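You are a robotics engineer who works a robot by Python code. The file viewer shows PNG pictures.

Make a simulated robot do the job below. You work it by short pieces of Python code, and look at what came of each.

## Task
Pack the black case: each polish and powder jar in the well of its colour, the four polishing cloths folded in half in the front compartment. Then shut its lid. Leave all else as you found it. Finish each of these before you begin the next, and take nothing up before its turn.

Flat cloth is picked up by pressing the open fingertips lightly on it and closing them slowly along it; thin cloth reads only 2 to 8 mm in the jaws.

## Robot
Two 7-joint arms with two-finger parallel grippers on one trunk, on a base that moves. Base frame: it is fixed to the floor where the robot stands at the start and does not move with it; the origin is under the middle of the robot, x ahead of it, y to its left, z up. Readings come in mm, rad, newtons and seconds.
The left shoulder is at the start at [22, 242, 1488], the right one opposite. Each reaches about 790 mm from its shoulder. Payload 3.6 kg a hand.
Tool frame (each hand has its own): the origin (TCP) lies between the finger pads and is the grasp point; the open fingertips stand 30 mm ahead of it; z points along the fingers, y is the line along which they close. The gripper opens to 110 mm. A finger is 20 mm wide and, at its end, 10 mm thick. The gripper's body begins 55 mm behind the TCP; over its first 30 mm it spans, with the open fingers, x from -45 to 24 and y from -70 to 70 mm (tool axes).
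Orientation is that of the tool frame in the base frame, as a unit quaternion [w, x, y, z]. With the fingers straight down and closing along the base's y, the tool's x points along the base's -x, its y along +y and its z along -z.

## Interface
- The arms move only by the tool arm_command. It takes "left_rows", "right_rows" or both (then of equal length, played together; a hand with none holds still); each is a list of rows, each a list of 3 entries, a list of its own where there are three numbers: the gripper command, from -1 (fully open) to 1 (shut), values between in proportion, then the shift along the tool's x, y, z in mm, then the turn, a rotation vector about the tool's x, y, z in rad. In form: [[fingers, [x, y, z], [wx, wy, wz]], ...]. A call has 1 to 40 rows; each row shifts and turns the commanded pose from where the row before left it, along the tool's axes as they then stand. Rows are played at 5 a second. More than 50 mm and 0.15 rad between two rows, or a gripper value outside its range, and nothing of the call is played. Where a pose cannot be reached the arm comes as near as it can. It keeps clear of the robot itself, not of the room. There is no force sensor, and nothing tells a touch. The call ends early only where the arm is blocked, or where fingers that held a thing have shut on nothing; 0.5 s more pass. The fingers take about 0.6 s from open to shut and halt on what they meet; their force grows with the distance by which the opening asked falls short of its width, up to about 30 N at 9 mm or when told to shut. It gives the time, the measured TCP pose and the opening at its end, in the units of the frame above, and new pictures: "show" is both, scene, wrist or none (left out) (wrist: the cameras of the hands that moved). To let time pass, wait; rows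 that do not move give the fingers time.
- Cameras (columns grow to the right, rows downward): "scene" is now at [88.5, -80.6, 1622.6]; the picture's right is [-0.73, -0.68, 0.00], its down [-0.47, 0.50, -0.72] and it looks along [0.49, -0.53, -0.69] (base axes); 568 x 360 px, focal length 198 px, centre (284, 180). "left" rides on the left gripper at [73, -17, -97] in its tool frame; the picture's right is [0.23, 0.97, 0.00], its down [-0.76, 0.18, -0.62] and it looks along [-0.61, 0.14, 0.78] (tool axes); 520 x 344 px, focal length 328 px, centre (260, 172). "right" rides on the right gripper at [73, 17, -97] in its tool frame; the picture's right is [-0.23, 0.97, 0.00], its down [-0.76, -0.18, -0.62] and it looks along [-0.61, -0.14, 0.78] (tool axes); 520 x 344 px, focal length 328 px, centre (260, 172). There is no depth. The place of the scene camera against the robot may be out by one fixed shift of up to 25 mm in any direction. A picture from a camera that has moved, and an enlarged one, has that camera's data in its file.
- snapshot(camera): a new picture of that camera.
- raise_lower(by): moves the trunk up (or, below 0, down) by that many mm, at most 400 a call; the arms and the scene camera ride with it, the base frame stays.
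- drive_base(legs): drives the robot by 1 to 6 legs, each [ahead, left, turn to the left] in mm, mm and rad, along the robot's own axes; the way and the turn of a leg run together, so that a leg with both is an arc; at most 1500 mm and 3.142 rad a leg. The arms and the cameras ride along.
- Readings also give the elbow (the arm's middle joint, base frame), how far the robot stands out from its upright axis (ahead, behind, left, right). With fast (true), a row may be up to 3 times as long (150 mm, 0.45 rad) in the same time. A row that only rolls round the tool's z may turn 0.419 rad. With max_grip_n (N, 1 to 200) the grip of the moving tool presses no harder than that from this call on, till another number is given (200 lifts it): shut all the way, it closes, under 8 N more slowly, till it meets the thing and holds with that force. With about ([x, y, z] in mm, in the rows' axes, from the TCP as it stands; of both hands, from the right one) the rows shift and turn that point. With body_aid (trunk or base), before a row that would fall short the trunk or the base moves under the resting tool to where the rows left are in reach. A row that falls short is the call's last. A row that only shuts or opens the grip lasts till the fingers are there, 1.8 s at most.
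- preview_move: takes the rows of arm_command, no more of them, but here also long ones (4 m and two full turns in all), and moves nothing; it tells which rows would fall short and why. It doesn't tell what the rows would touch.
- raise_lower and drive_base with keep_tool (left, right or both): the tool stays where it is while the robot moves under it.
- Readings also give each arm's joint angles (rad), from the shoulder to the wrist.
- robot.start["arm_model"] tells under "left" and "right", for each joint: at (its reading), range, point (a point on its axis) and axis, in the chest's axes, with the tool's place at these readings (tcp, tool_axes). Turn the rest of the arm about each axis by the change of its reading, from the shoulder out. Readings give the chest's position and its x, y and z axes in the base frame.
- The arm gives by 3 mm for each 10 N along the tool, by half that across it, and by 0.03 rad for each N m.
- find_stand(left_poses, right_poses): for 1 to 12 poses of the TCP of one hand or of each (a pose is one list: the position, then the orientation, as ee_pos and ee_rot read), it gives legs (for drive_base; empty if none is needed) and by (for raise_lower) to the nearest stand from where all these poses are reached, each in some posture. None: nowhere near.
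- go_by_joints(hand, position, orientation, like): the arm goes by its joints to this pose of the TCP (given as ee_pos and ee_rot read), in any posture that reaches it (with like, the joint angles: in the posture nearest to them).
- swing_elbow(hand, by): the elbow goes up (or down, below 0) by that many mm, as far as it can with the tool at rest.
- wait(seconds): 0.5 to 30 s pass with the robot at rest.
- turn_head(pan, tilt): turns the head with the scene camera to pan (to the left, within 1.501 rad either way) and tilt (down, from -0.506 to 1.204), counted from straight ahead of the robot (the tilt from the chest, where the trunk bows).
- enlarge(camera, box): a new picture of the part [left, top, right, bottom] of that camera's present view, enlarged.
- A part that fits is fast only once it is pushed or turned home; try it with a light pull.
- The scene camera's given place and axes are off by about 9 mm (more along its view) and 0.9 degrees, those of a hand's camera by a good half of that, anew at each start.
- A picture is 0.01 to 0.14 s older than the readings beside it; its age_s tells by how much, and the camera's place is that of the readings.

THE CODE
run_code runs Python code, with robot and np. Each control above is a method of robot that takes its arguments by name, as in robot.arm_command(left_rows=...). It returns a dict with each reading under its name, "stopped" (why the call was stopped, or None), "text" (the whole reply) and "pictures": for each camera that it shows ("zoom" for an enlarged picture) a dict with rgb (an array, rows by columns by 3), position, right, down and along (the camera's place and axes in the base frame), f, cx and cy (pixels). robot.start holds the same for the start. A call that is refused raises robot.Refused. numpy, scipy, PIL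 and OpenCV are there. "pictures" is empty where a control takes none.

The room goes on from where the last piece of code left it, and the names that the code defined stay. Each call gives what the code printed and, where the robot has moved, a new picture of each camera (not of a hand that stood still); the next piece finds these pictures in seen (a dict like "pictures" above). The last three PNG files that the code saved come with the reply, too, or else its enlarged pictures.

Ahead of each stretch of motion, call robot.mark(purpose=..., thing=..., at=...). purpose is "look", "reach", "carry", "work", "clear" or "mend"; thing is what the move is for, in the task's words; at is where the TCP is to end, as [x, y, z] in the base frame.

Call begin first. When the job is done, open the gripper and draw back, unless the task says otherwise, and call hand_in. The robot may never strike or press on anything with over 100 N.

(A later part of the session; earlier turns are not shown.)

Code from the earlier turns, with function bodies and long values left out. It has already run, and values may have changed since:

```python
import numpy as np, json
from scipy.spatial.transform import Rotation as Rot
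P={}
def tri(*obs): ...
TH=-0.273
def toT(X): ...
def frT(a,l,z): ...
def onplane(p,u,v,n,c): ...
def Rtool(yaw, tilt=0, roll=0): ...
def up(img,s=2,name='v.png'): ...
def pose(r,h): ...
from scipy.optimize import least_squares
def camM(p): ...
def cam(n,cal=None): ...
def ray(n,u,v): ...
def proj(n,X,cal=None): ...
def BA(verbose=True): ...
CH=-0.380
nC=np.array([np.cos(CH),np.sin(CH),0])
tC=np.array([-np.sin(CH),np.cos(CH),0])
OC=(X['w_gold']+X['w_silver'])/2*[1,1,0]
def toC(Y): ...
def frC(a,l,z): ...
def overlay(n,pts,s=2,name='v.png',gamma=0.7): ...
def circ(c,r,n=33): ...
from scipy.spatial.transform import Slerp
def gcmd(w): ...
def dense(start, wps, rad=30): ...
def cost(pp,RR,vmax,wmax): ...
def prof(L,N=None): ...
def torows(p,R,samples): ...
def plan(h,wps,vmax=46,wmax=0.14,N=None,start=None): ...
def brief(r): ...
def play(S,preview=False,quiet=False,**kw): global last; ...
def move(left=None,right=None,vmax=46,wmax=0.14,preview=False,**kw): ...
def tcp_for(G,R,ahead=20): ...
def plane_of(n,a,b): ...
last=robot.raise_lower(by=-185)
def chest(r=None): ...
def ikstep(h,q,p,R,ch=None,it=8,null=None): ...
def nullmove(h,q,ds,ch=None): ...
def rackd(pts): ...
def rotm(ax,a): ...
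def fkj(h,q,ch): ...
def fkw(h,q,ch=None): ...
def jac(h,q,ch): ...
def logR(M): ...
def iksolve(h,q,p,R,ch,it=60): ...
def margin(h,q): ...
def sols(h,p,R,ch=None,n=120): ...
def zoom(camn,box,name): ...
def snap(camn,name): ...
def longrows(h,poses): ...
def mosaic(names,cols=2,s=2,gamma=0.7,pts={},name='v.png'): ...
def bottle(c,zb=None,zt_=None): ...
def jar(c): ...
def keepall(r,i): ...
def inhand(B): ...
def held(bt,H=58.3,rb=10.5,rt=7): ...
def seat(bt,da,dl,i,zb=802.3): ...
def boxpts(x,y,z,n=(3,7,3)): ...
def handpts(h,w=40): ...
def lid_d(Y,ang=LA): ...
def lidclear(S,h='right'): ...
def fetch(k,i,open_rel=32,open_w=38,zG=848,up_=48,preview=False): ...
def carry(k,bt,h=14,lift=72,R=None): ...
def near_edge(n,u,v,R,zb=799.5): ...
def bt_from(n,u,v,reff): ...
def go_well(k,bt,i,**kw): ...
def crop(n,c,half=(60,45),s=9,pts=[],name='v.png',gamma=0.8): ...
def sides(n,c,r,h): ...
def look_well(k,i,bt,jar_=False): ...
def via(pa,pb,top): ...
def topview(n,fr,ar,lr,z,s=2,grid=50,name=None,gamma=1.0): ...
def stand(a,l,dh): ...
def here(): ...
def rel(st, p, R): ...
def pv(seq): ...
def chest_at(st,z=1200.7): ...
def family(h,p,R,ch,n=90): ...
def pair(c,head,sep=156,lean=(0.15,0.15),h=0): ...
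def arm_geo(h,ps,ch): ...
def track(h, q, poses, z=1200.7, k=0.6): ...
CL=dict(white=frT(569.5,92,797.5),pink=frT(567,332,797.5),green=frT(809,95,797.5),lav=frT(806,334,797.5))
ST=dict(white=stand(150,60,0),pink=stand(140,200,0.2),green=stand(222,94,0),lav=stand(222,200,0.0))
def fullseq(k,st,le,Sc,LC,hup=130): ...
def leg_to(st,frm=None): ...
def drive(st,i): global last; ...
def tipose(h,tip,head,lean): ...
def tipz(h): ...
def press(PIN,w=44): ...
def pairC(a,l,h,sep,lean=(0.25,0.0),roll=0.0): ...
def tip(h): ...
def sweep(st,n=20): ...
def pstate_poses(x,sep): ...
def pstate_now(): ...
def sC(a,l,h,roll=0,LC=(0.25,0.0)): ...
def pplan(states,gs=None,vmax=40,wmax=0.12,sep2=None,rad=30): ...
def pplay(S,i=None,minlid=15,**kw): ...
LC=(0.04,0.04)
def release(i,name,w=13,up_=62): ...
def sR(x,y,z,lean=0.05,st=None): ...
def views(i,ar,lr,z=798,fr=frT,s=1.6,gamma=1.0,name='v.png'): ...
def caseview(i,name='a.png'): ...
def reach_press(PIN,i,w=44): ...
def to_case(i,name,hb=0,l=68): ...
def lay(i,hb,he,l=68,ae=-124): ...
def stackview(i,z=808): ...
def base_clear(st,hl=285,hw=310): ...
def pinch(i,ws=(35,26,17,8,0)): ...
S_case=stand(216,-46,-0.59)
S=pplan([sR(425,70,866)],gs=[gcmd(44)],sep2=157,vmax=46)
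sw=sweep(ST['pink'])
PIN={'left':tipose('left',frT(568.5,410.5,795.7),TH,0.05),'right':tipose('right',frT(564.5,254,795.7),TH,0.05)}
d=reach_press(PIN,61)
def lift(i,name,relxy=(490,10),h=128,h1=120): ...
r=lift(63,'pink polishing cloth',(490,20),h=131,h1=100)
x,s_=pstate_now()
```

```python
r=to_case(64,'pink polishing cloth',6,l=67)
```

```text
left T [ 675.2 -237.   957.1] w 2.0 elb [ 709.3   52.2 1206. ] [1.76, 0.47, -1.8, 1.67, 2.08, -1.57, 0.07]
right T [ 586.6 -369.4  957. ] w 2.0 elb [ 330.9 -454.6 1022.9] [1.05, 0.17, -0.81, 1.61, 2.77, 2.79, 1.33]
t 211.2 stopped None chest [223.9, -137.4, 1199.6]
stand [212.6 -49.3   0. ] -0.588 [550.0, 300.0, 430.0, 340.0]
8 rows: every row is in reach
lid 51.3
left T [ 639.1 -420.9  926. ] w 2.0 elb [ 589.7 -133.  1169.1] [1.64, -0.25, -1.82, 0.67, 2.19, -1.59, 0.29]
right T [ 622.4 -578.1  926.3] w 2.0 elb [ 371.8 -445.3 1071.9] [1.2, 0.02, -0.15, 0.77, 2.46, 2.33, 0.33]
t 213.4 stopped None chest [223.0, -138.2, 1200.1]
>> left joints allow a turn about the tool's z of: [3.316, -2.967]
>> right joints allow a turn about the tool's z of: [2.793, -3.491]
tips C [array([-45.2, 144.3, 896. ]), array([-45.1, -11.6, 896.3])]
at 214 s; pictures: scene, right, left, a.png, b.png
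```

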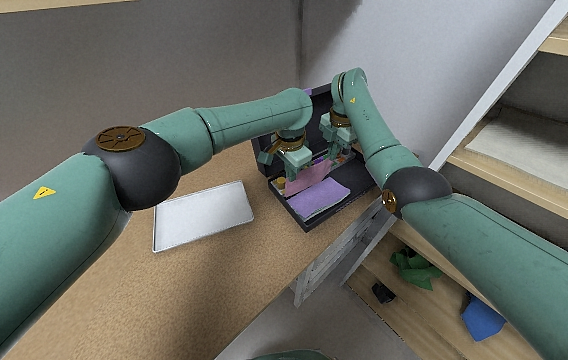

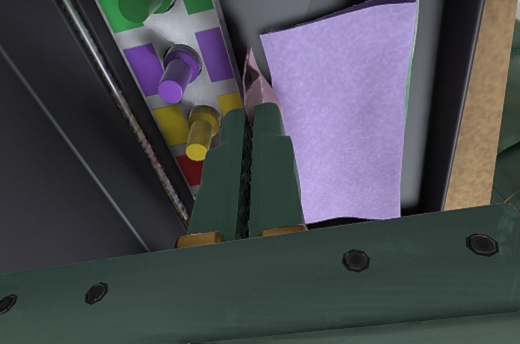

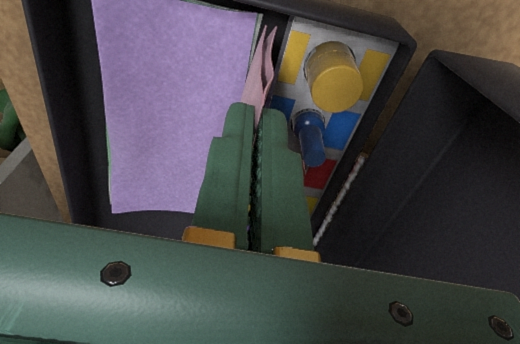

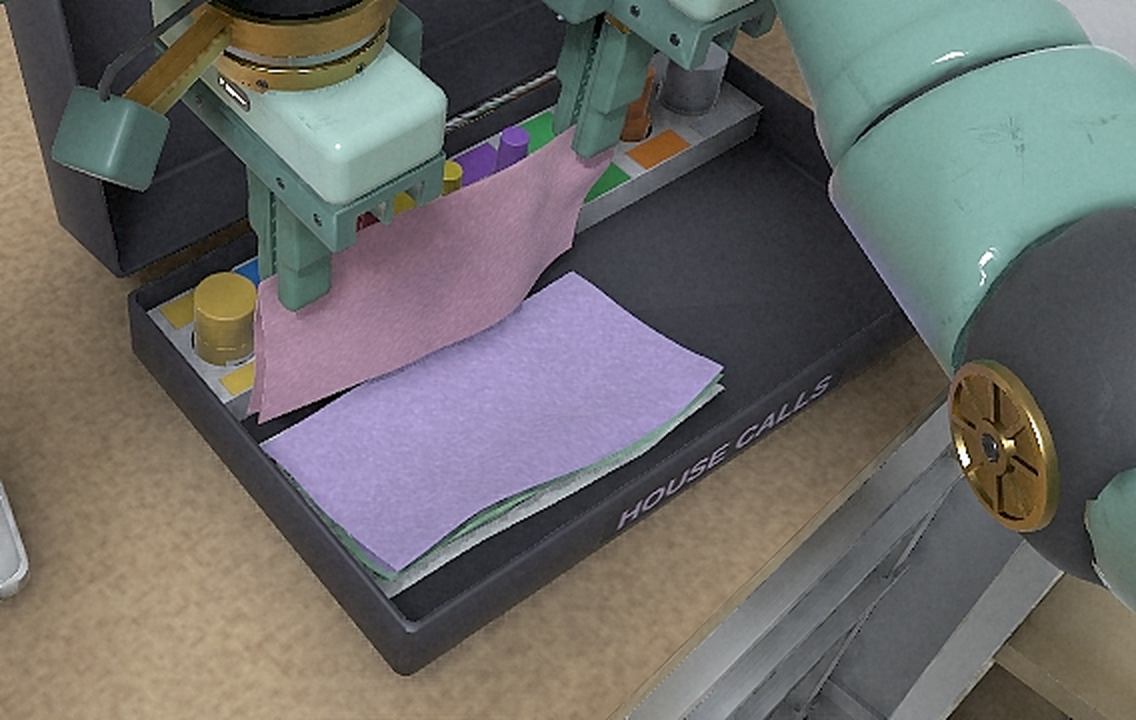

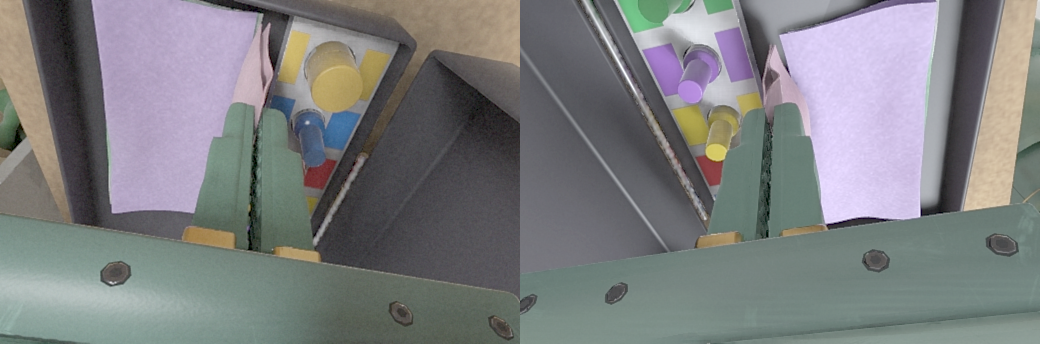

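```python
H=[]
for o in ([('l65',112,212),('s65a',361.5,184)],[('r65',400,218),('s65a',199,285.5)],[('r65',260,35),('s65a',286.5,135.5)]):
    Y,e=tri(*o);print(toC(Y),e);H.append(Y[2]-800)
if max(H[:2])<34: r=lay(66,7,24,l=65,ae=-128)
```

```text
[-140.4  -25.1  821.2] [0.8, 0.8]
[-140.6  158.9  823.2] [0.9, 0.9]
[-50.4 -21.6 807.6] [0.0, 0.0]
12 rows: every row is in reach
lid 49.9
left T [ 546.9 -412.8  852.8] w 2.0 elb [ 564.9 -145.  1145.2] [1.56, -0.33, -2.01, 1.05, 1.72, -1.49, 0.87]
right T [ 529.  -570.3  851.8] w 2.0 elb [ 271.7 -376.8  933. ] [0.6, -0.02, 0.2, 1.56, 2.51, 2.2, 0.17]
t 217.4 stopped None chest [222.8, -138.5, 1200.6]
>> left joints allow a turn about the tool's z of: [3.84, -2.094]
>> right joints allow a turn about the tool's z of: [1.745, -3.491]
tips C [array([-127.8,  142.6,  824.6]), array([-128.6,  -13.5,  823.6])]
at 217 s; pictures: scene, right, left, b.png
```

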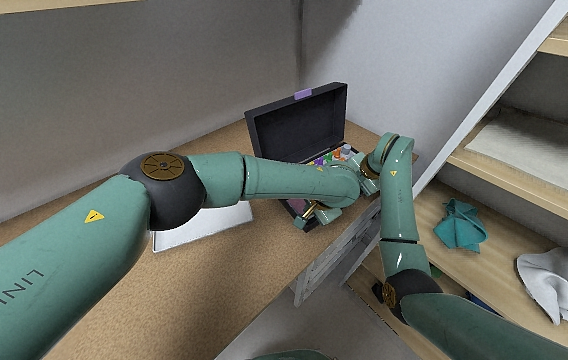

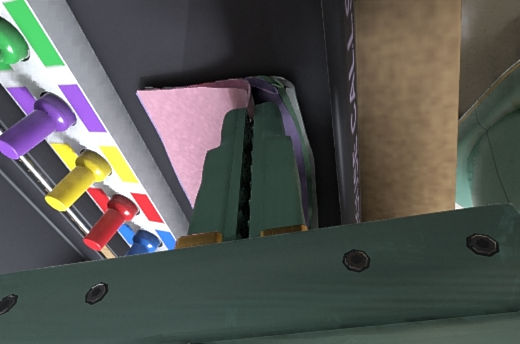

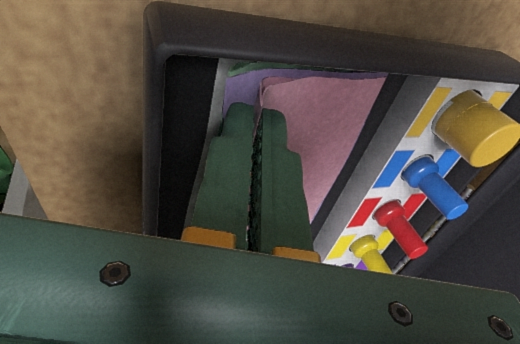

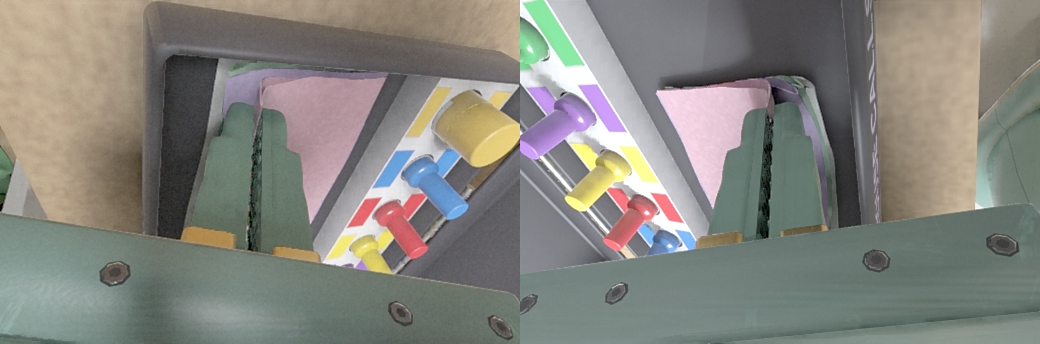

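```python
r=release(67,'pink polishing cloth',up_=56)
if r:
    stackview(67,815);zoom('right',[150,15,330,135],'r67a');zoom('left',[195,0,375,120],'l67a');mosaic(['l67a','r67a'],s=1.0 if False else 1,name='c.png')
```

```text
6 rows: every row is in reach
lid 148.8
left T [ 533.3 -409.8  908.3] w 29.2 elb [ 579.2 -140.  1171.7] [1.65, -0.29, -1.9, 1.2, 1.78, -1.65, 0.99]
right T [ 515.5 -570.2  908.2] w 29.2 elb [ 258.9 -409.4  939.1] [0.64, 0.1, 0.1, 1.7, 2.47, 2.48, 0.12]
t 219.2 stopped None chest [222.8, -138.6, 1200.3]
>> left joints allow a turn about the tool's z of: [4.014, -2.094]
>> right joints allow a turn about the tool's z of: [3.316, -3.491]
tips C [array([-141.4,  144. ,  880.1]), array([-141.7,  -14.8,  880.1])]
at 219 s; pictures: scene, right, left, b.png, a.png, c.png
```

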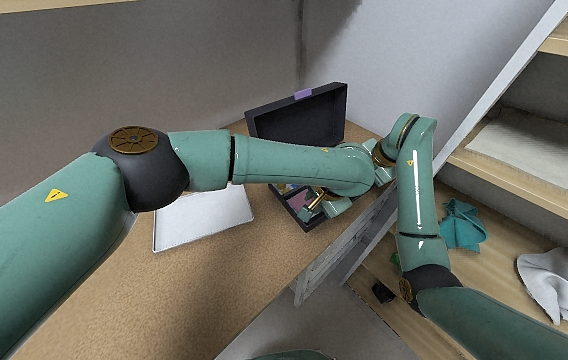

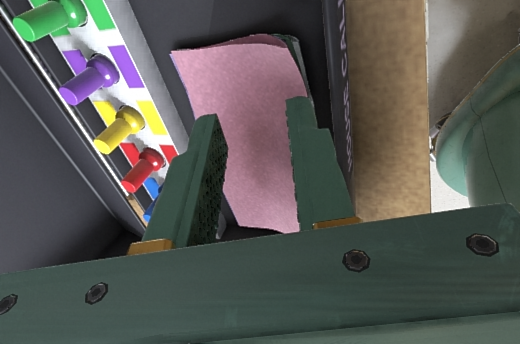

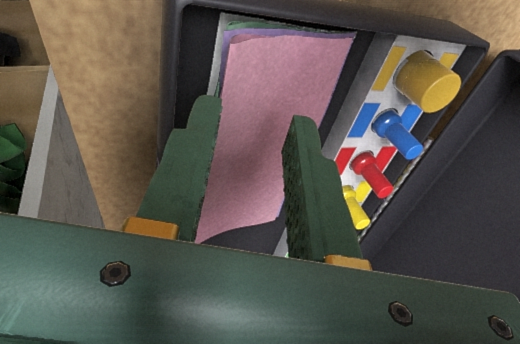

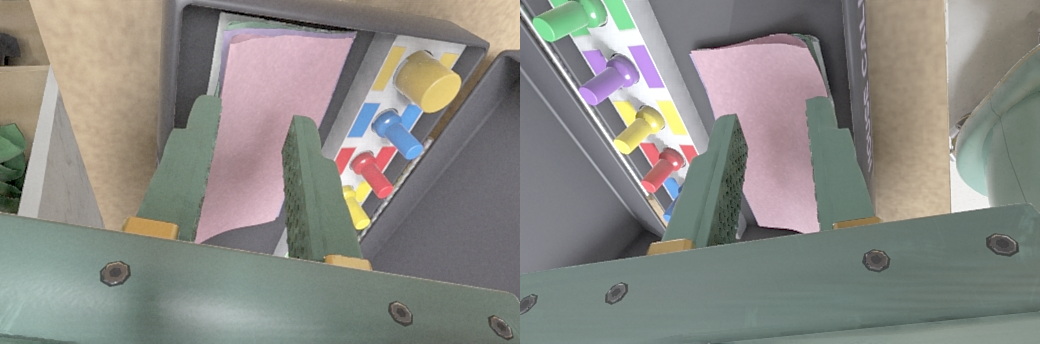

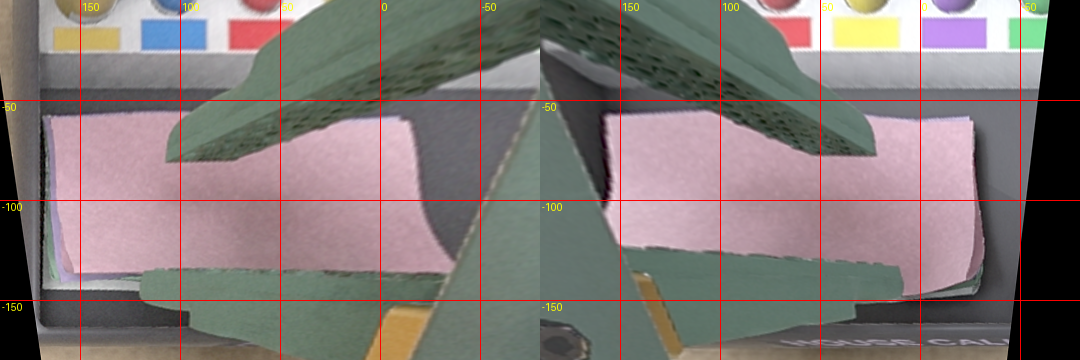

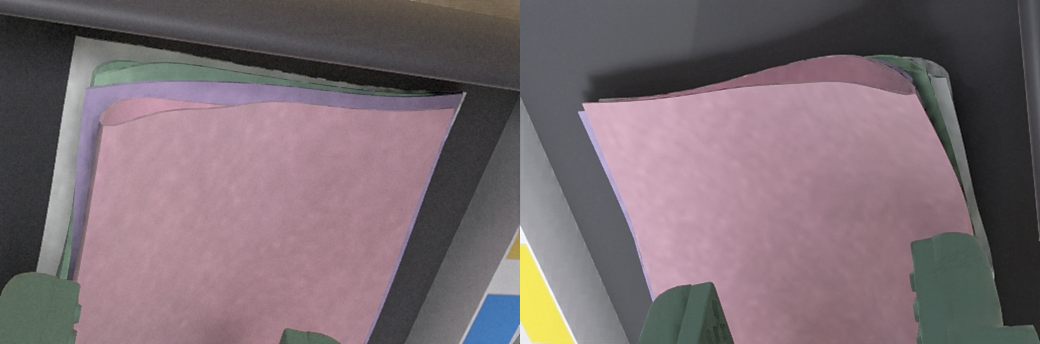

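```python
for o in ([('s31a',94,180),('s39a',132,105.5),('r4b',270,266),('r20',325,106),('r29',187,131)],[('s31a',336,112),('s39a',286,33.5),('r17',81,150),('r14',142,141)]):
    Y,e=tri(*o);print('hinge',toC(Y),e)
zoom('scene',[235,70,360,170],'s67b')
def lidlines(ang,ha=42,hz=837,L=211,D=45,W=180,u0=3,v0=0):
    U=np.array([np.cos(np.pi-ang),np.sin(ang)]);V=np.array([np.sin(ang),np.cos(ang)])
    pt=lambda u,v,l: frC(ha+u*U[0]+v*V[0],l,hz+u*U[1]+v*V[1])
    out=[np.array([pt(u0,v0,l),pt(L,v0,l),pt(L,D,l),pt(u0,D,l),pt(u0,v0,l)]) for l in(W,-W)]
    out+=[np.array([pt(u,v,W),pt(u,v,-W)]) for u,v in((u0,v0),(L,v0),(L,D))]
    return out
Ls=lidlines(np.radians(105))
overlay('s67b',Ls,name='a.png',gamma=0.5);overlay('s4a',Ls,name='b.png',gamma=0.5);crop('s32',(478,160),(88,70),6,Ls,'c.png',0.5)
```

```text
hinge [ 41.4 100.3 838.2] [1.2, 1.8, 0.6, 0.7, 0.4]
hinge [ 39.1 -96.4 839.4] [0.5, 0.2, 0.2, 0.4]
at 219 s; pictures: a.png, b.png, c.png
```

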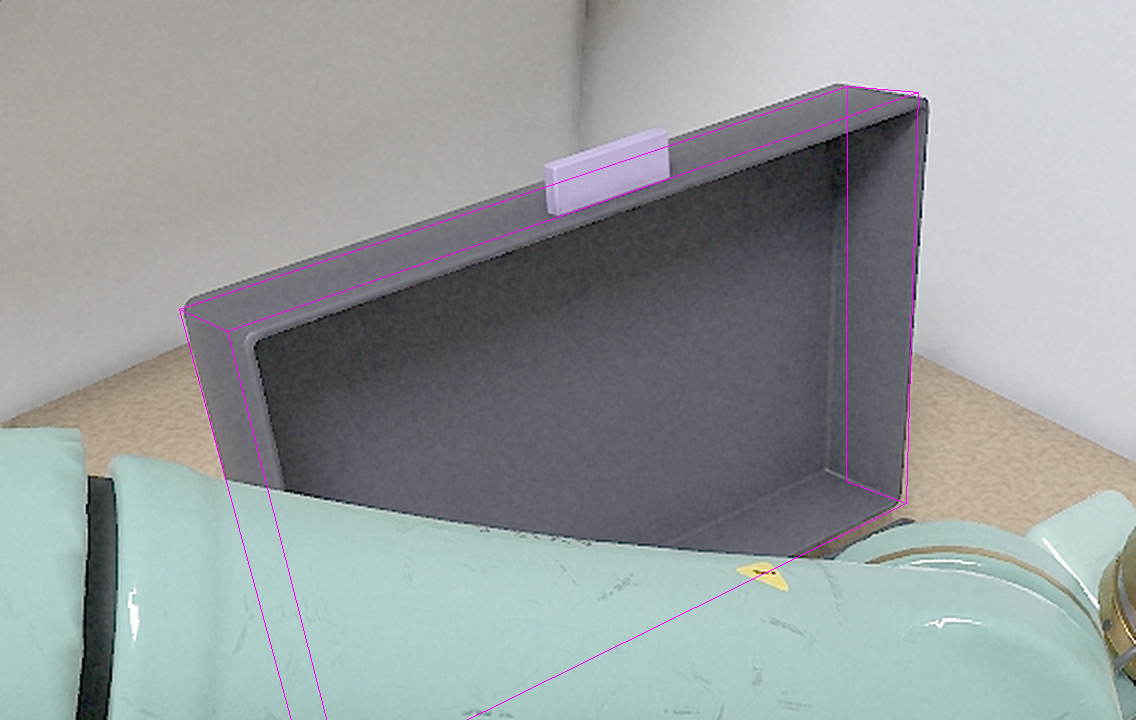

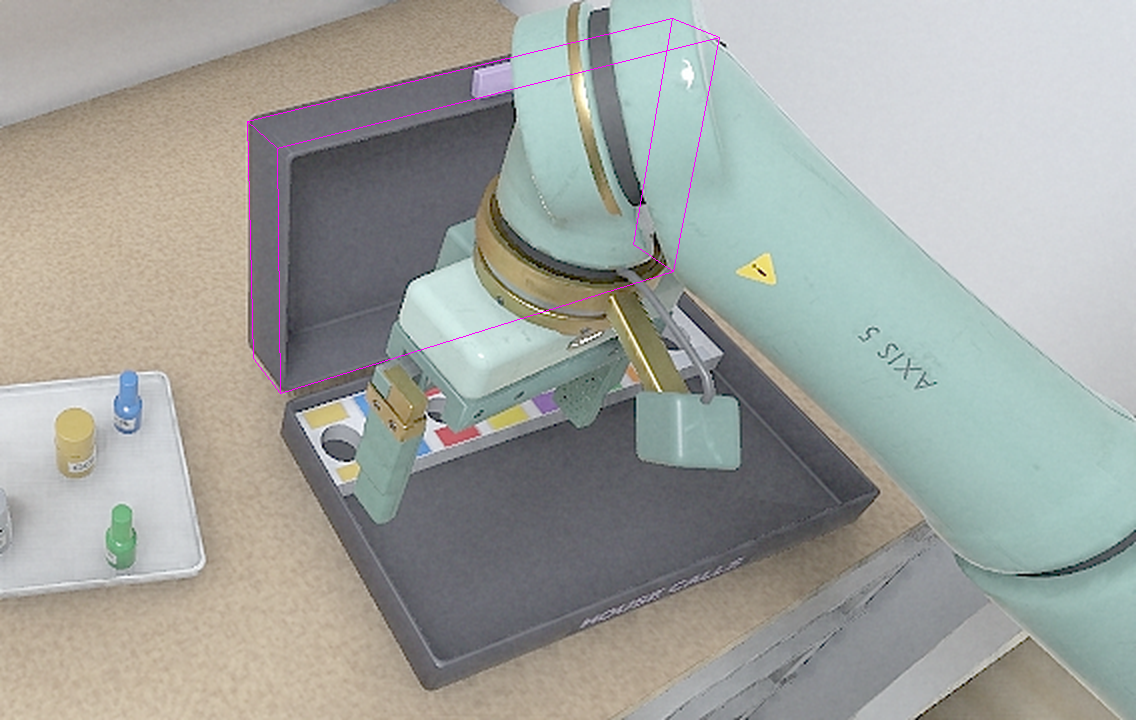

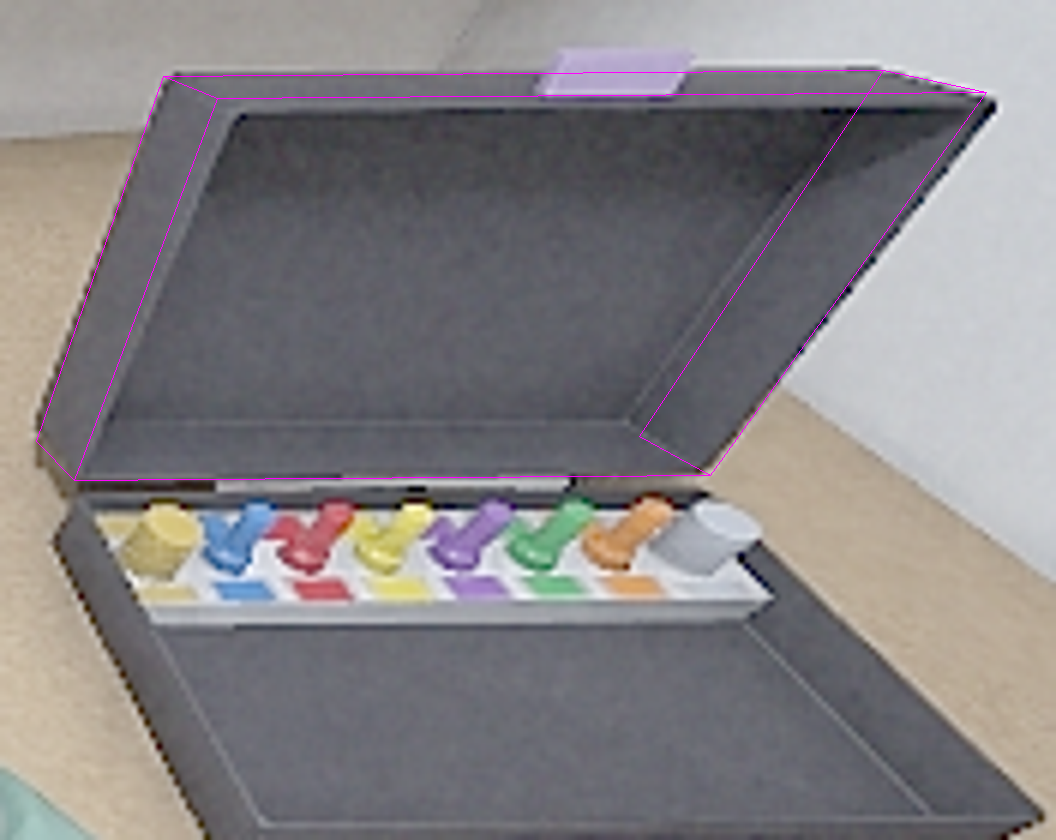

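```python
HA,HZ=40.5,837.5
def lidpt(ang,u,v,l):
    U=np.array([-np.cos(ang),np.sin(ang)]);V=np.array([np.sin(ang),np.cos(ang)]);return frC(HA+u*U[0]+v*V[0],l,HZ+u*U[1]+v*V[1])
c32=lambda x,y:('s32',390+x/6,90+y/6)
LO=[(('s67b',123,169),'L0+'),(('s67b',92.5,151.5),'LD+'),(('s67b',464,50.5),'L0-'),(('s67b',418,42),'LD-'),(('s67b',451,251.5),'u0-'),(('s4a',142,77.5),'L0+'),(('s4a',124.5,59),'LD+'),(('s4a',141.5,194),'u0+'),(('s4a',124.5,171.5),'uD+'),
 (c32(228,112),'L0+'),(c32(168,73),'LD+'),(c32(997,103),'L0-'),(c32(880,68),'LD-'),(c32(75,483),'u0+'),(c32(35,440),'uD+')]
def lres(x):
    ang,L,D,v0,u0,Wp,Wm=x;R_=[]
    for (n,u,v),k in LO:
        Y=lidpt(ang,L if k[0]=='L' else u0,v0 if k[1]=='0' else D,Wp if k[2]=='+' else -Wm);R_+=list((proj(n,Y)-[u,v])*np.linalg.norm(Y-P[n]['position'])/P[n]['f'])
    return np.array(R_)
s=least_squares(lres,[1.83,211,45,0,3,180,180]);print(np.round(s.x,3).tolist(),np.degrees(s.x[0]),np.abs(s.fun).max())
LANG,LL_,LD_,LV0=s.x[:4]
def cage(ang,tilt,r_=183,depth=16,vc=None):
    # left fingers point along the hinge, from the left; tilt dips them toward the table
    vc=(LD_+LV0)/2 if vc is None else vc
    R=Rot.from_rotvec(-(np.pi/2-ang)*tC).as_matrix()@Rtool(CH-np.pi/2,np.pi/2)
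    R=Rot.from_rotvec(tilt*nC).as_matrix()@R
    tp=lidpt(ang,r_,vc,180-depth);return tp-30*R[:,2],R
p_,R_=cage(0.1,0.25);print(np.round(R_.T@np.array([nC,tC,[0,0,1]]).T,2))
print(toT(cage(LANG,0.25)[0]),toT(cage(0.08,0.25)[0]))
```

```text
[1.784, 207.542, 62.187, 8.097, -1.917, 175.111, 183.188] 102.22077300699235 5.928138149685174
[[ 1.   0.  -0.1]
 [ 0.1 -0.2  1. ]
 [ 0.  -1.  -0.2]]
[ 802.1 -390.6 1016.3] [ 550.9 -363.6  894.6]
at 219 s; pictures: none, as the robot has not moved
```

```python
s=least_squares(lambda x: lres([x[0],x[1],x[2],0,x[3],179,181])[:18],[1.83,211,50,3]);print(np.round(s.x,3).tolist(),np.degrees(s.x[0]),np.abs(s.fun).max())
LANG,LL_,LD_=s.x[:3];LV0=0
def park(a,l,z,roll,lean=0.04):
    R=Rot.from_rotvec(-roll*tC).as_matrix()@Rtool(CH+np.pi/2,lean);return frC(a,l,z)-30*R[:,2],R
for tl in(0.25,0.35):
  pre=cage(LANG,tl);pre=(pre[0]-pre[1][:,2]*60,pre[1])
  seqL=[pre,cage(LANG,tl)]+[cage(a_,tl) for a_ in(1.5,1.2,0.9,0.6,0.3,0.08)]
  for pk in (park(-205,20,890,0.35),park(-205,-10,885,0.2)):
    rows={'left':torows(*pose(last,'left'),[(*q,0) for q in seqL]),'right':torows(*pose(last,'right'),[(*pk,0) for q in seqL])}
    print(tl,robot.preview_move(left_rows=rows['left'],right_rows=rows['right'])['text'])
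    print('  R',track('right',last['right_joint angles'],[(here(),pk)])[1], np.round(toT(pk[0]+pk[1]@[98,17,-97])),np.round(toT(pk[0]-190*pk[1][:,2])))
  for o in track('left',last['left_joint angles'],[(here(),q) for q in seqL])[1]: print('   ',o)
```

```text
[1.804, 209.093, 58.371, 6.347] 103.38662259351125 5.081758172053375
0.25 every row is in reach
  R [([0.45, 0.25, 0.01, 2.02, 2.53, 2.66, 0.2], 0.2, [189.0, -420.0, 920.0], 82, np.float64(0.0))] [ 398. -625. 1000.] [ 391. -529. 1096.]
0.25 every row is in reach
  R [([0.58, 0.39, -0.11, 1.84, 2.57, 2.73, 0.21], 0.13, [192.0, -466.0, 949.0], 61, np.float64(0.0))] [ 412. -656. 1002.] [ 419. -563. 1100.]
    ([1.17, 0.58, -1.03, 1.29, 2.26, -0.7, -0.63], 0.19, [687.0, 105.0, 1071.0], 644, np.float64(0.0))
    ([1.2, 0.39, -1.04, 1.08, 2.25, -0.7, -0.7], 0.61, [677.0, 45.0, 1067.0], 600, np.float64(0.0))
    ([1.2, 0.5, -1.15, 1.4, 1.98, -0.51, -0.71], 0.66, [684.0, 76.0, 1069.0], 565, np.float64(0.0))
    ([1.23, 0.56, -1.29, 1.62, 1.55, -0.34, -0.59], 0.89, [689.0, 93.0, 1076.0], 533, np.float64(0.0))
    ([1.09, 0.54, -1.24, 1.77, 1.06, -0.39, -0.48], 0.74, [673.0, 99.0, 1044.0], 507, np.float64(0.0))
    ([0.95, 0.51, -1.23, 1.84, 0.76, -0.41, -0.59], 0.67, [651.0, 102.0, 1009.0], 488, np.float64(0.0))
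    ([0.84, 0.47, -1.26, 1.82, 0.51, -0.36, -0.77], 0.67, [629.0, 104.0, 983.0], 476, np.float64(0.0))
    ([0.78, 0.44, -1.3, 1.75, 0.32, -0.28, -0.92], 0.71, [614.0, 104.0, 968.0], 472, np.float64(0.0))
0.35 every row is in reach
  R [([0.45, 0.25, 0.01, 2.02, 2.53, 2.66, 0.2], 0.2, [189.0, -420.0, 920.0], 82, np.float64(0.0))] [ 398. -625. 1000.] [ 391. -529. 1096.]
0.35 every row is in reach
  R [([0.58, 0.39, -0.11, 1.84, 2.57, 2.73, 0.21], 0.13, [192.0, -466.0, 949.0], 61, np.float64(0.0))] [ 412. -656. 1002.] [ 419. -563. 1100.]
    ([1.26, 0.59, -1.11, 1.3, 2.16, -0.74, -0.45], 0.19, [695.0, 101.0, 1092.0], 638, np.float64(0.0))
    ([1.27, 0.4, -1.11, 1.09, 2.15, -0.74, -0.53], 0.71, [684.0, 42.0, 1084.0], 595, np.float64(0.0))
    ([1.28, 0.5, -1.21, 1.4, 1.88, -0.57, -0.51], 0.76, [692.0, 72.0, 1089.0], 560, np.float64(0.0))
    ([1.28, 0.55, -1.31, 1.63, 1.49, -0.47, -0.42], 0.88, [694.0, 87.0, 1090.0], 528, np.float64(0.0))
    ([1.19, 0.55, -1.3, 1.78, 1.1, -0.5, -0.37], 0.73, [684.0, 92.0, 1065.0], 501, np.float64(0.0))
    ([1.07, 0.52, -1.31, 1.86, 0.8, -0.52, -0.46], 0.65, [667.0, 93.0, 1034.0], 482, np.float64(0.0))
    ([0.97, 0.48, -1.36, 1.85, 0.55, -0.48, -0.63], 0.65, [649.0, 93.0, 1008.0], 470, np.float64(0.0))
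    ([0.91, 0.46, -1.41, 1.79, 0.36, -0.41, -0.77], 0.68, [636.0, 93.0, 992.0], 466, np.float64(0.0))
at 219 s; pictures: scene
```

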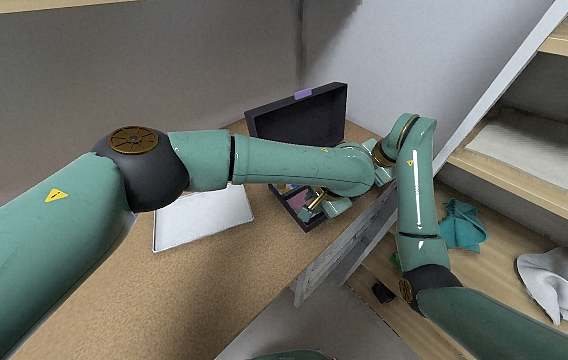

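```python
def lid_d(Y,ang=None):
    ang=LANG if ang is None else ang
    Yc=Y-OC;a=Yc@nC-HA;l=Yc@tC;z=Y[:,2]-HZ
    u=-a*np.cos(ang)+z*np.sin(ang);v=a*np.sin(ang)+z*np.cos(ang)
    d=[]
    for (uc,uh,vc,vh,lh) in((106,104,LD_/2,LD_/2,181),(221,12,12,6,27)):
        q=np.stack([np.abs(u-uc)-uh,np.abs(v-vc)-vh,np.abs(l)-lh],1);d.append((np.linalg.norm(np.maximum(q,0),axis=1)+np.minimum(q.max(1),0)).min())
    return min(d)
TL=0.3
pre=cage(LANG,TL);pre=(pre[0]-pre[1][:,2]*55,pre[1]);pk=park(-208,55,890,0.35)
p,R=pose(last,'left');Rm=Slerp([0,1],Rot.from_matrix([R,pre[1]]))(0.45).as_matrix()
WL=[(frC(-50,262,962),Rm,gcmd(70),80),(*pre,gcmd(90))];WR=[(*pk,1.0)]
N=len(plan('left',WL));S={'left':plan('left',WL),'right':plan('right',WR,N=N)}
print('sweep clearance of right',min(lid_d(pk[0]+handpts('right',0)@pk[1].T,a_) for a_ in np.linspace(0,1.8,37)))
print(track('right',last['right_joint angles'],[(here(),pk)])[1])
robot.mark(purpose='reach',thing='lid of the black case',at=list(cage(LANG,TL)[0]))
r=pplay(S,68)
if r:
    Ls=lidlines(LANG,HA,HZ,LL_,LD_);overlay('l68',Ls,name='a.png',gamma=0.5);caseview(68,'b.png')
```

```text
sweep clearance of right 21.4486446705331
[([0.41, 0.26, -0.07, 2.11, 2.52, 2.67, 0.3], 0.19, [181.0, -413.0, 916.0], 117, np.float64(0.0))]
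12 rows: every row is in reach
lid 35.4
left T [ 804.9 -339.8 1034.5] w 88.9 elb [ 695.1   99.2 1088. ] [1.25, 0.58, -1.12, 1.29, 2.23, -0.7, -0.55]
right T [ 457.4 -494.3  918.6] w 0.0 elb [ 189.4 -401.8  912.9] [0.42, 0.22, -0.04, 2.11, 2.4, 2.76, 0.16]
t 222.0 stopped None chest [222.9, -138.4, 1200.3]
>> left joints allow a turn about the tool's z of: [2.618, -4.014]
>> right joints allow a turn about the tool's z of: [2.967, -3.665]
tips C [array([ 110.8,  215.3, 1025.4]), array([-208. ,   54.3,  890.4])]
at 222 s; pictures: scene, right, left, a.png, b.png
```

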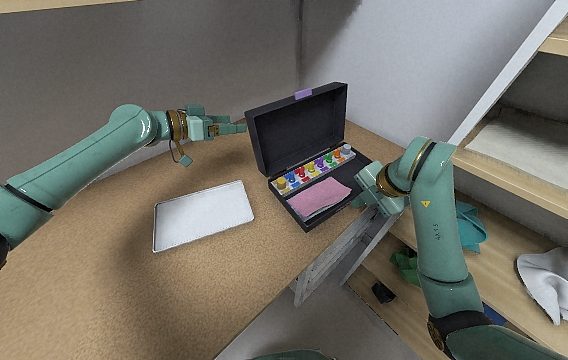

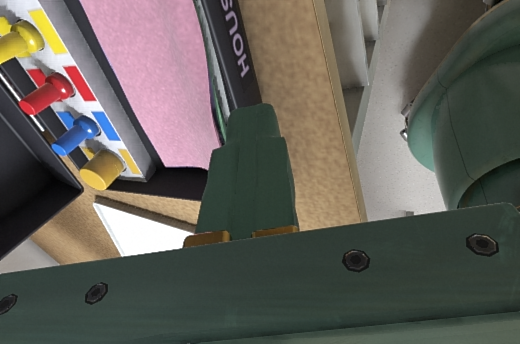

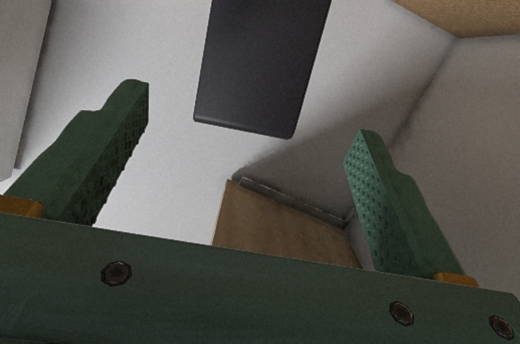

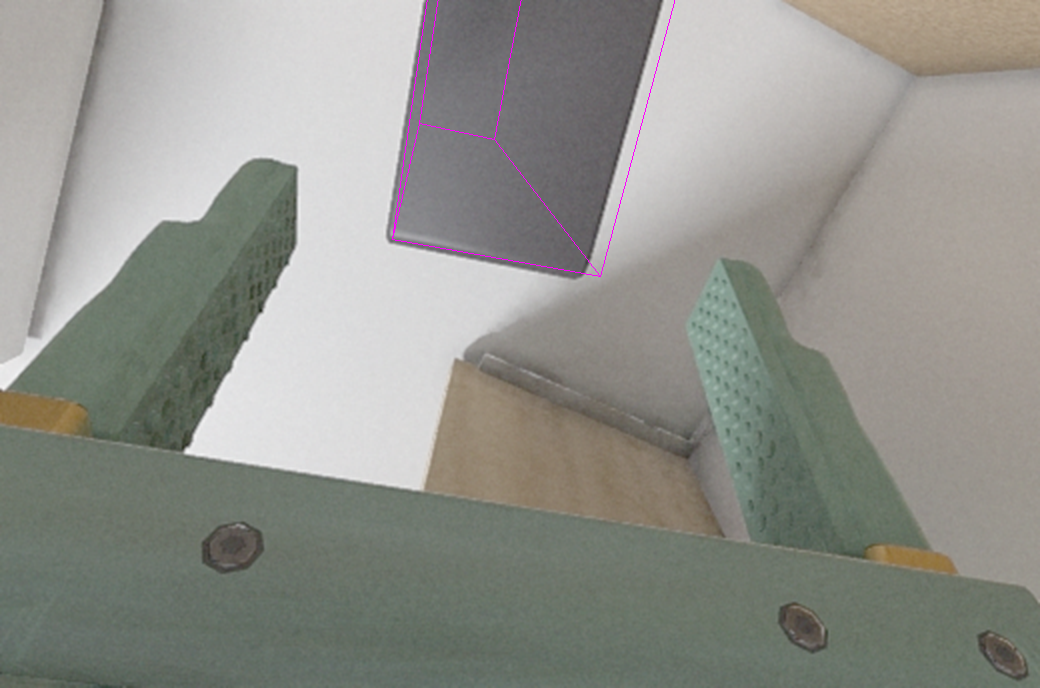

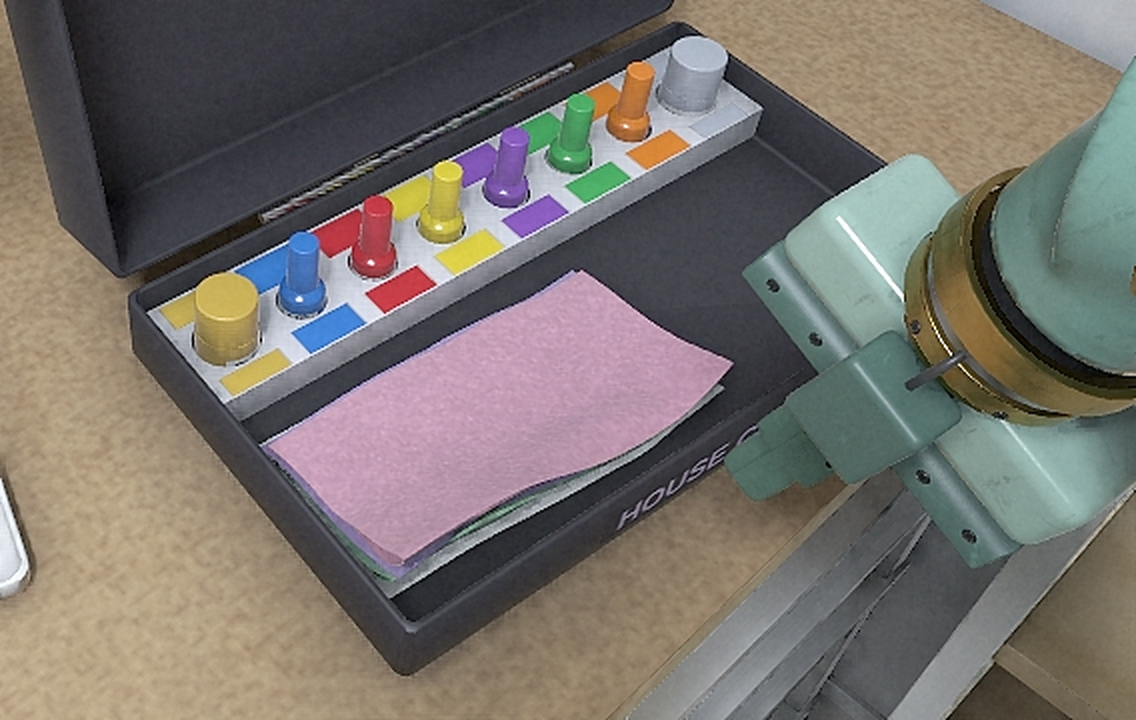

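```python
def uv_of(Y,ang):
    c=toC(Y);a=c[0]-HA;z=c[2]-HZ;return np.array([-a*np.cos(ang)+z*np.sin(ang),a*np.sin(ang)+z*np.cos(ang)])
for uv in((193.5,120),(293,140),(212,0),(331,0)): print(uv_of(onplane('l68',*uv,tC,frC(0,180,0)@tC),LANG))
LD_=55.5;LV0=-1
def cageS(a0,a1,n,w=66,**kw):
    s=prof(1,n);return [(*cage(a0+(a1-a0)*x,TL,depth=22,vc=27-2*np.cos(min(a0+(a1-a0)*x,1.57)),**kw),gcmd(w)) for x in s]
c0=cage(LANG,TL,depth=22,vc=27)
S=plan('left',[(c0[0]-c0[1][:,2]*22,c0[1],gcmd(76)),(*c0,gcmd(68))],vmax=25)
S+=cageS(LANG,1.2,9)
pvw=play({'left':S},preview=True)
if 'every row is in reach' in pvw['text']:
    robot.mark(purpose='reach',thing='lid of the black case',at=list(c0[0]))
    n0=len(S)-9;r=play({'left':S[:n0]},show='wrist');keepall(r,69)
    robot.mark(purpose='work',thing='lid of the black case (shut it)',at=list(cage(0.085,TL,depth=22,vc=25)[0]))
    r=play({'left':S[n0:]},show='both');keepall(r,70);print('off',toC(pose(last,'left')[0])-toC(S[-1][0]))
    mosaic(['l69','l70'],s=1,name='a.png',gamma=0.55)
    zoom('scene',[225,90,385,240],'s70a')
    box=[np.array([frC(-170,180,834.5),frC(-170,-180,834.5),frC(39,-180,834.5)]),np.array([frC(-170,180,834.5),frC(39,180,834.5)])]
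    overlay('s70a',box+lidlines(1.2,HA,HZ,LL_,LD_),name='b.png',gamma=0.6)
```

```text
[209.5  -1.5]
[210.9  54.4]
[151.3  -0.8]
[138.7  55.1]
14 rows: every row is in reach
left T [ 796.5 -396.4 1018.5] w 67.1 elb [ 685.    42.4 1081. ] [1.27, 0.39, -1.14, 1.09, 2.23, -0.67, -0.62]
right T [ 457.5 -494.3  918.7] w 0.0 elb [ 189.8 -403.9  911.9] [0.42, 0.22, -0.04, 2.11, 2.4, 2.77, 0.16]
t 223.6 stopped None chest [223.2, -138.4, 1199.0]
>> left joints allow a turn about the tool's z of: [2.443, -4.014]
left T [ 688.2 -384.5 1025.5] w 67.1 elb [ 699.2   84.5 1100. ] [1.34, 0.55, -1.42, 1.61, 1.51, -0.32, -0.48]
right T [ 457.5 -494.3  918.6] w 0.0 elb [ 189.3 -401.7  912.8] [0.42, 0.22, -0.04, 2.11, 2.4, 2.77, 0.16]
t 225.8 stopped None chest [223.0, -138.2, 1200.0]
>> left joints allow a turn about the tool's z of: [6.109, -3.491]
off [ 0.9  0.3 -0.9]
at 226 s; pictures: scene, left, a.png, b.png
```

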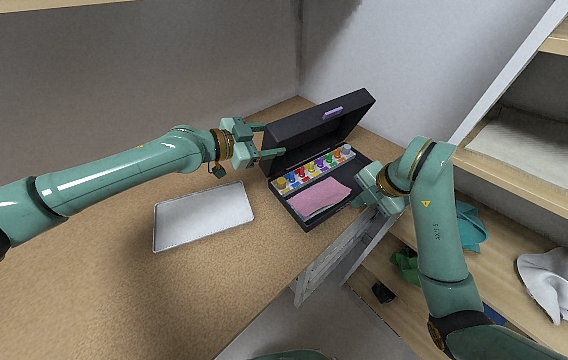

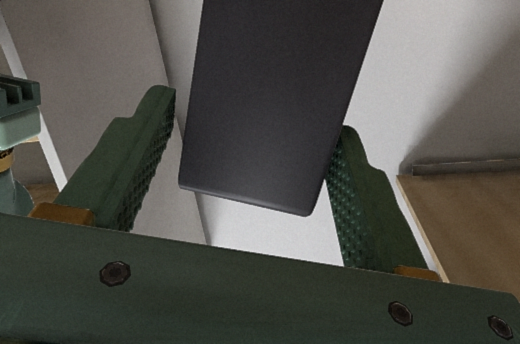

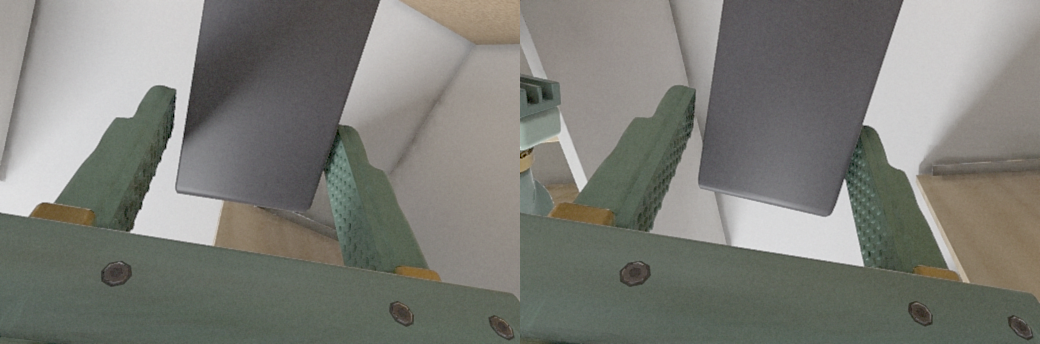

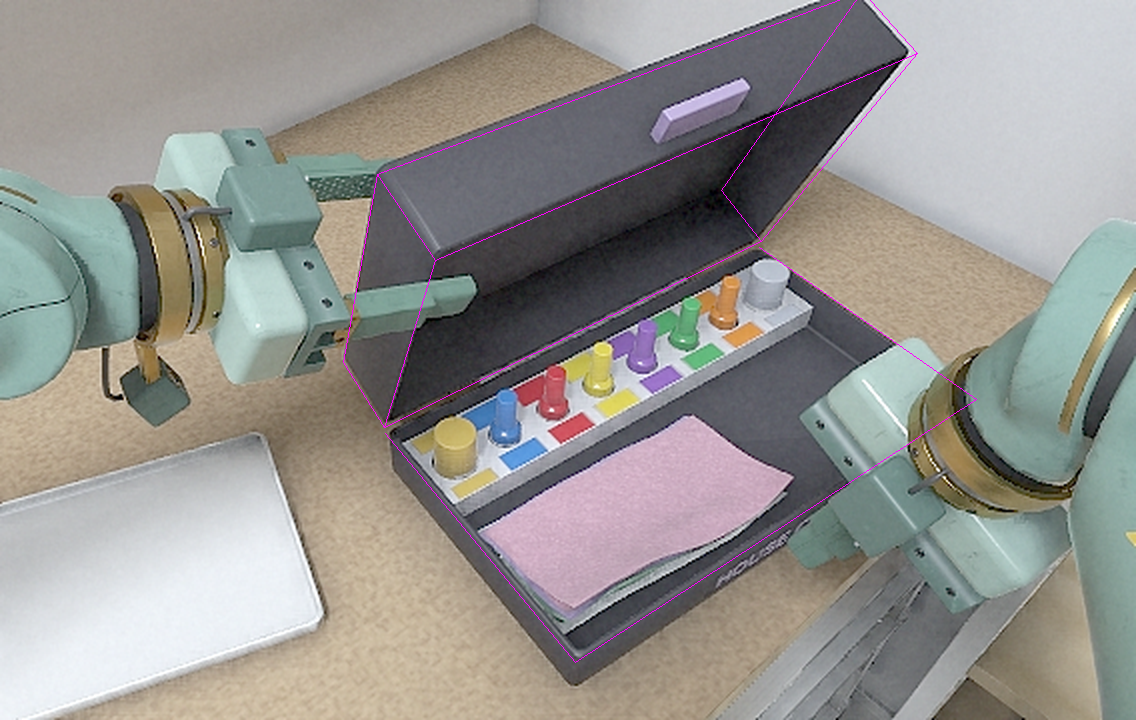

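```python
S=cageS(1.2,0.09,14)
pvw=play({'left':S},preview=True)
print('lowest hand z',min((p+handpts('left',66)@R.T)[:,2].min() for p,R,g in S))
if 'every row is in reach' in pvw['text']:
    r=play({'left':S},show='both');keepall(r,71);print('off',toC(pose(last,'left')[0])-toC(S[-1][0]))
    overlay('l71',lidlines(0.09,HA,HZ,LL_,LD_),name='a.png',gamma=0.5)
    zoom('scene',[245,120,385,250],'s71a');overlay('s71a',box,name='b.png',gamma=0.6)
```

```text
14 rows: every row is in reach
lowest hand z 835.3102308743096
left T [ 549.8 -369.9  887.9] w 67.1 elb [629.6  91.1 984.1] [0.88, 0.43, -1.4, 1.74, 0.24, -0.33, -0.72]
right T [ 457.1 -494.   918.8] w 0.0 elb [ 189.3 -401.7  912.8] [0.42, 0.22, -0.04, 2.11, 2.4, 2.77, 0.16]
t 229.6 stopped None chest [222.6, -137.9, 1200.1]
>> left joints allow a turn about the tool's z of: [4.363, -3.84]
off [-0.   0.   0.2]
at 230 s; pictures: scene, left, a.png, b.png
```

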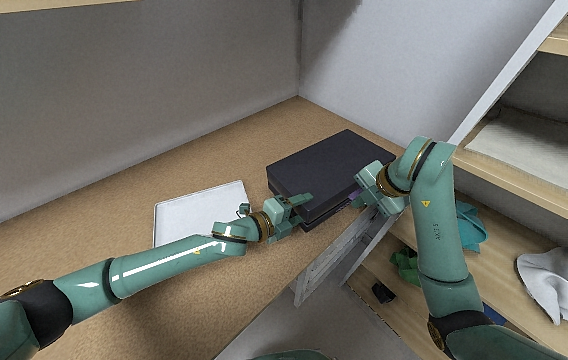

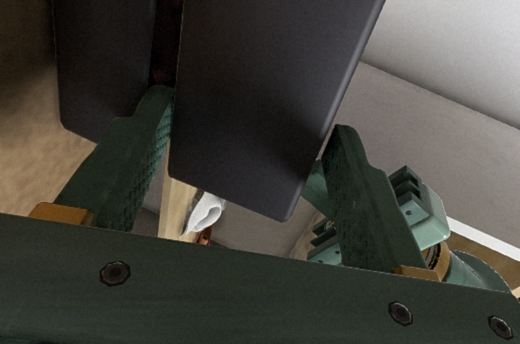

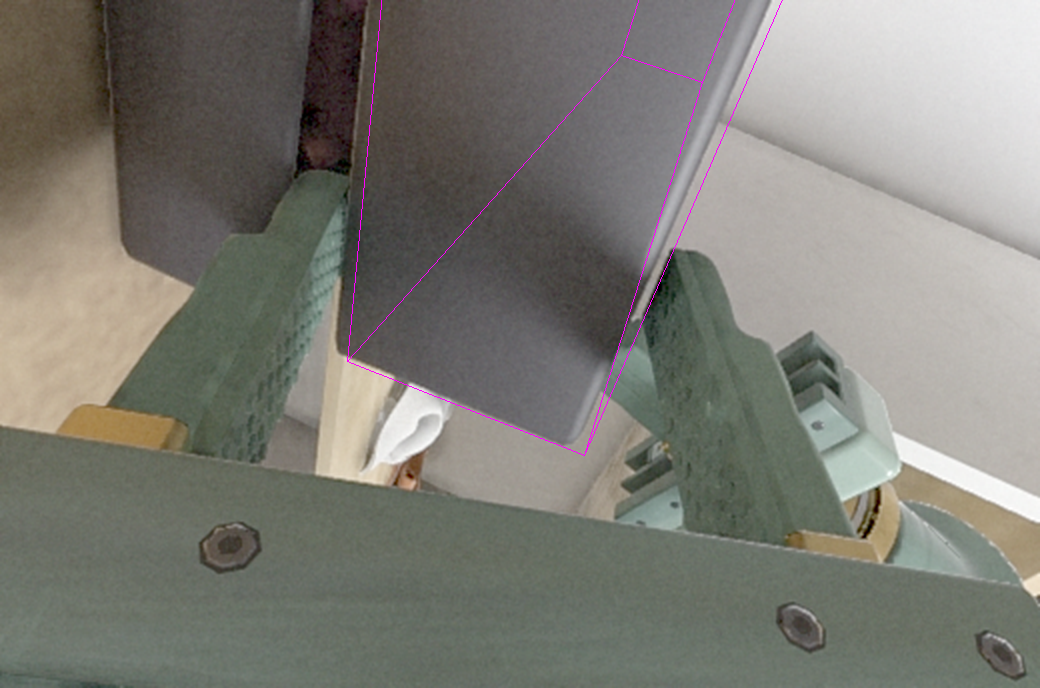

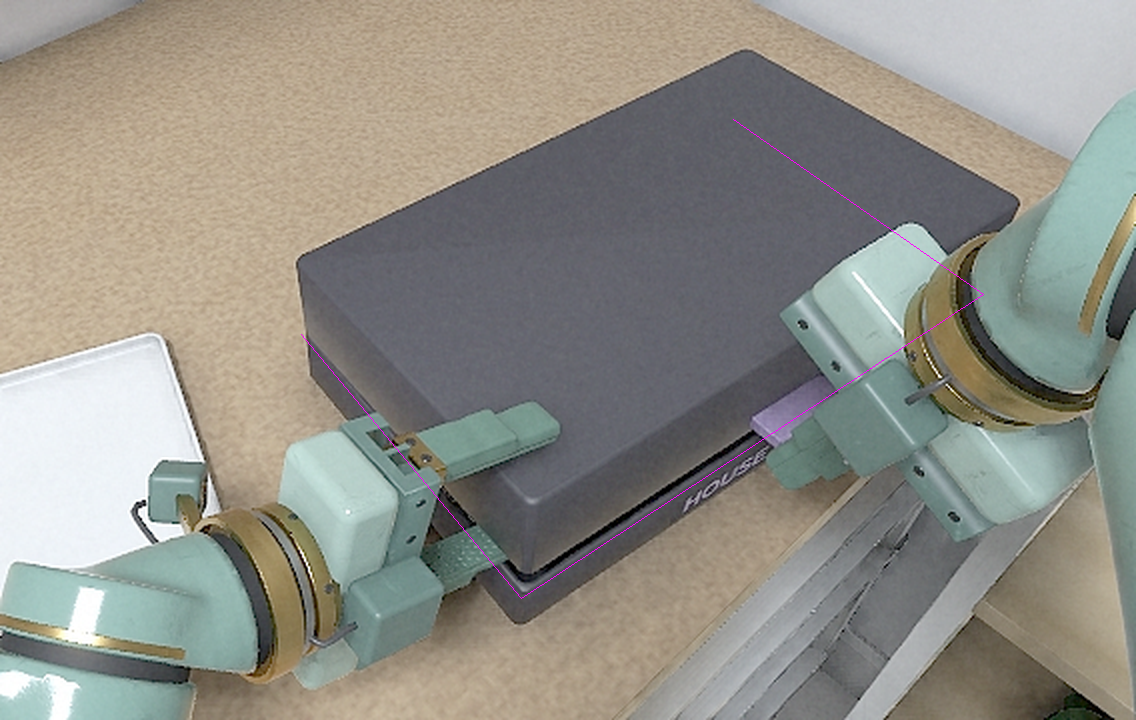

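```python
p,R=pose(last,'left')
S=[(p+tC*d+[0,0,z],R,gcmd(67)) for d,z in((3,-0.5),(7,-0.5),(11,-0.5),(15,0),(21,0),(32,1),(46,2),(56,3))]
robot.mark(purpose='work',thing='lid of the black case (let it down)',at=list(S[-1][0]))
r=play({'left':S},show='both');keepall(r,72)
zoom('left',[60,0,340,200],'l72a');overlay('l72a',[],name='a.png',gamma=0.45)
zoom('scene',[255,130,375,245],'s72a');overlay('s72a',box,name='b.png',gamma=0.55)
snap('right','r72');overlay('r72',[],name='c.png',gamma=0.5)
```

```text
left T [ 555.4 -314.5  891.2] w 67.1 elb [635.1 146.7 989. ] [0.82, 0.6, -1.37, 1.91, 0.22, -0.32, -0.72]
right T [ 457.5 -494.3  918.6] w 0.0 elb [ 189.3 -401.7  912.8] [0.42, 0.22, -0.04, 2.11, 2.4, 2.77, 0.16]
t 231.7 stopped None chest [223.0, -138.2, 1200.0]
>> left joints allow a turn about the tool's z of: [4.189, -5.061]
at 232 s; pictures: scene, left, a.png, b.png, c.png
```

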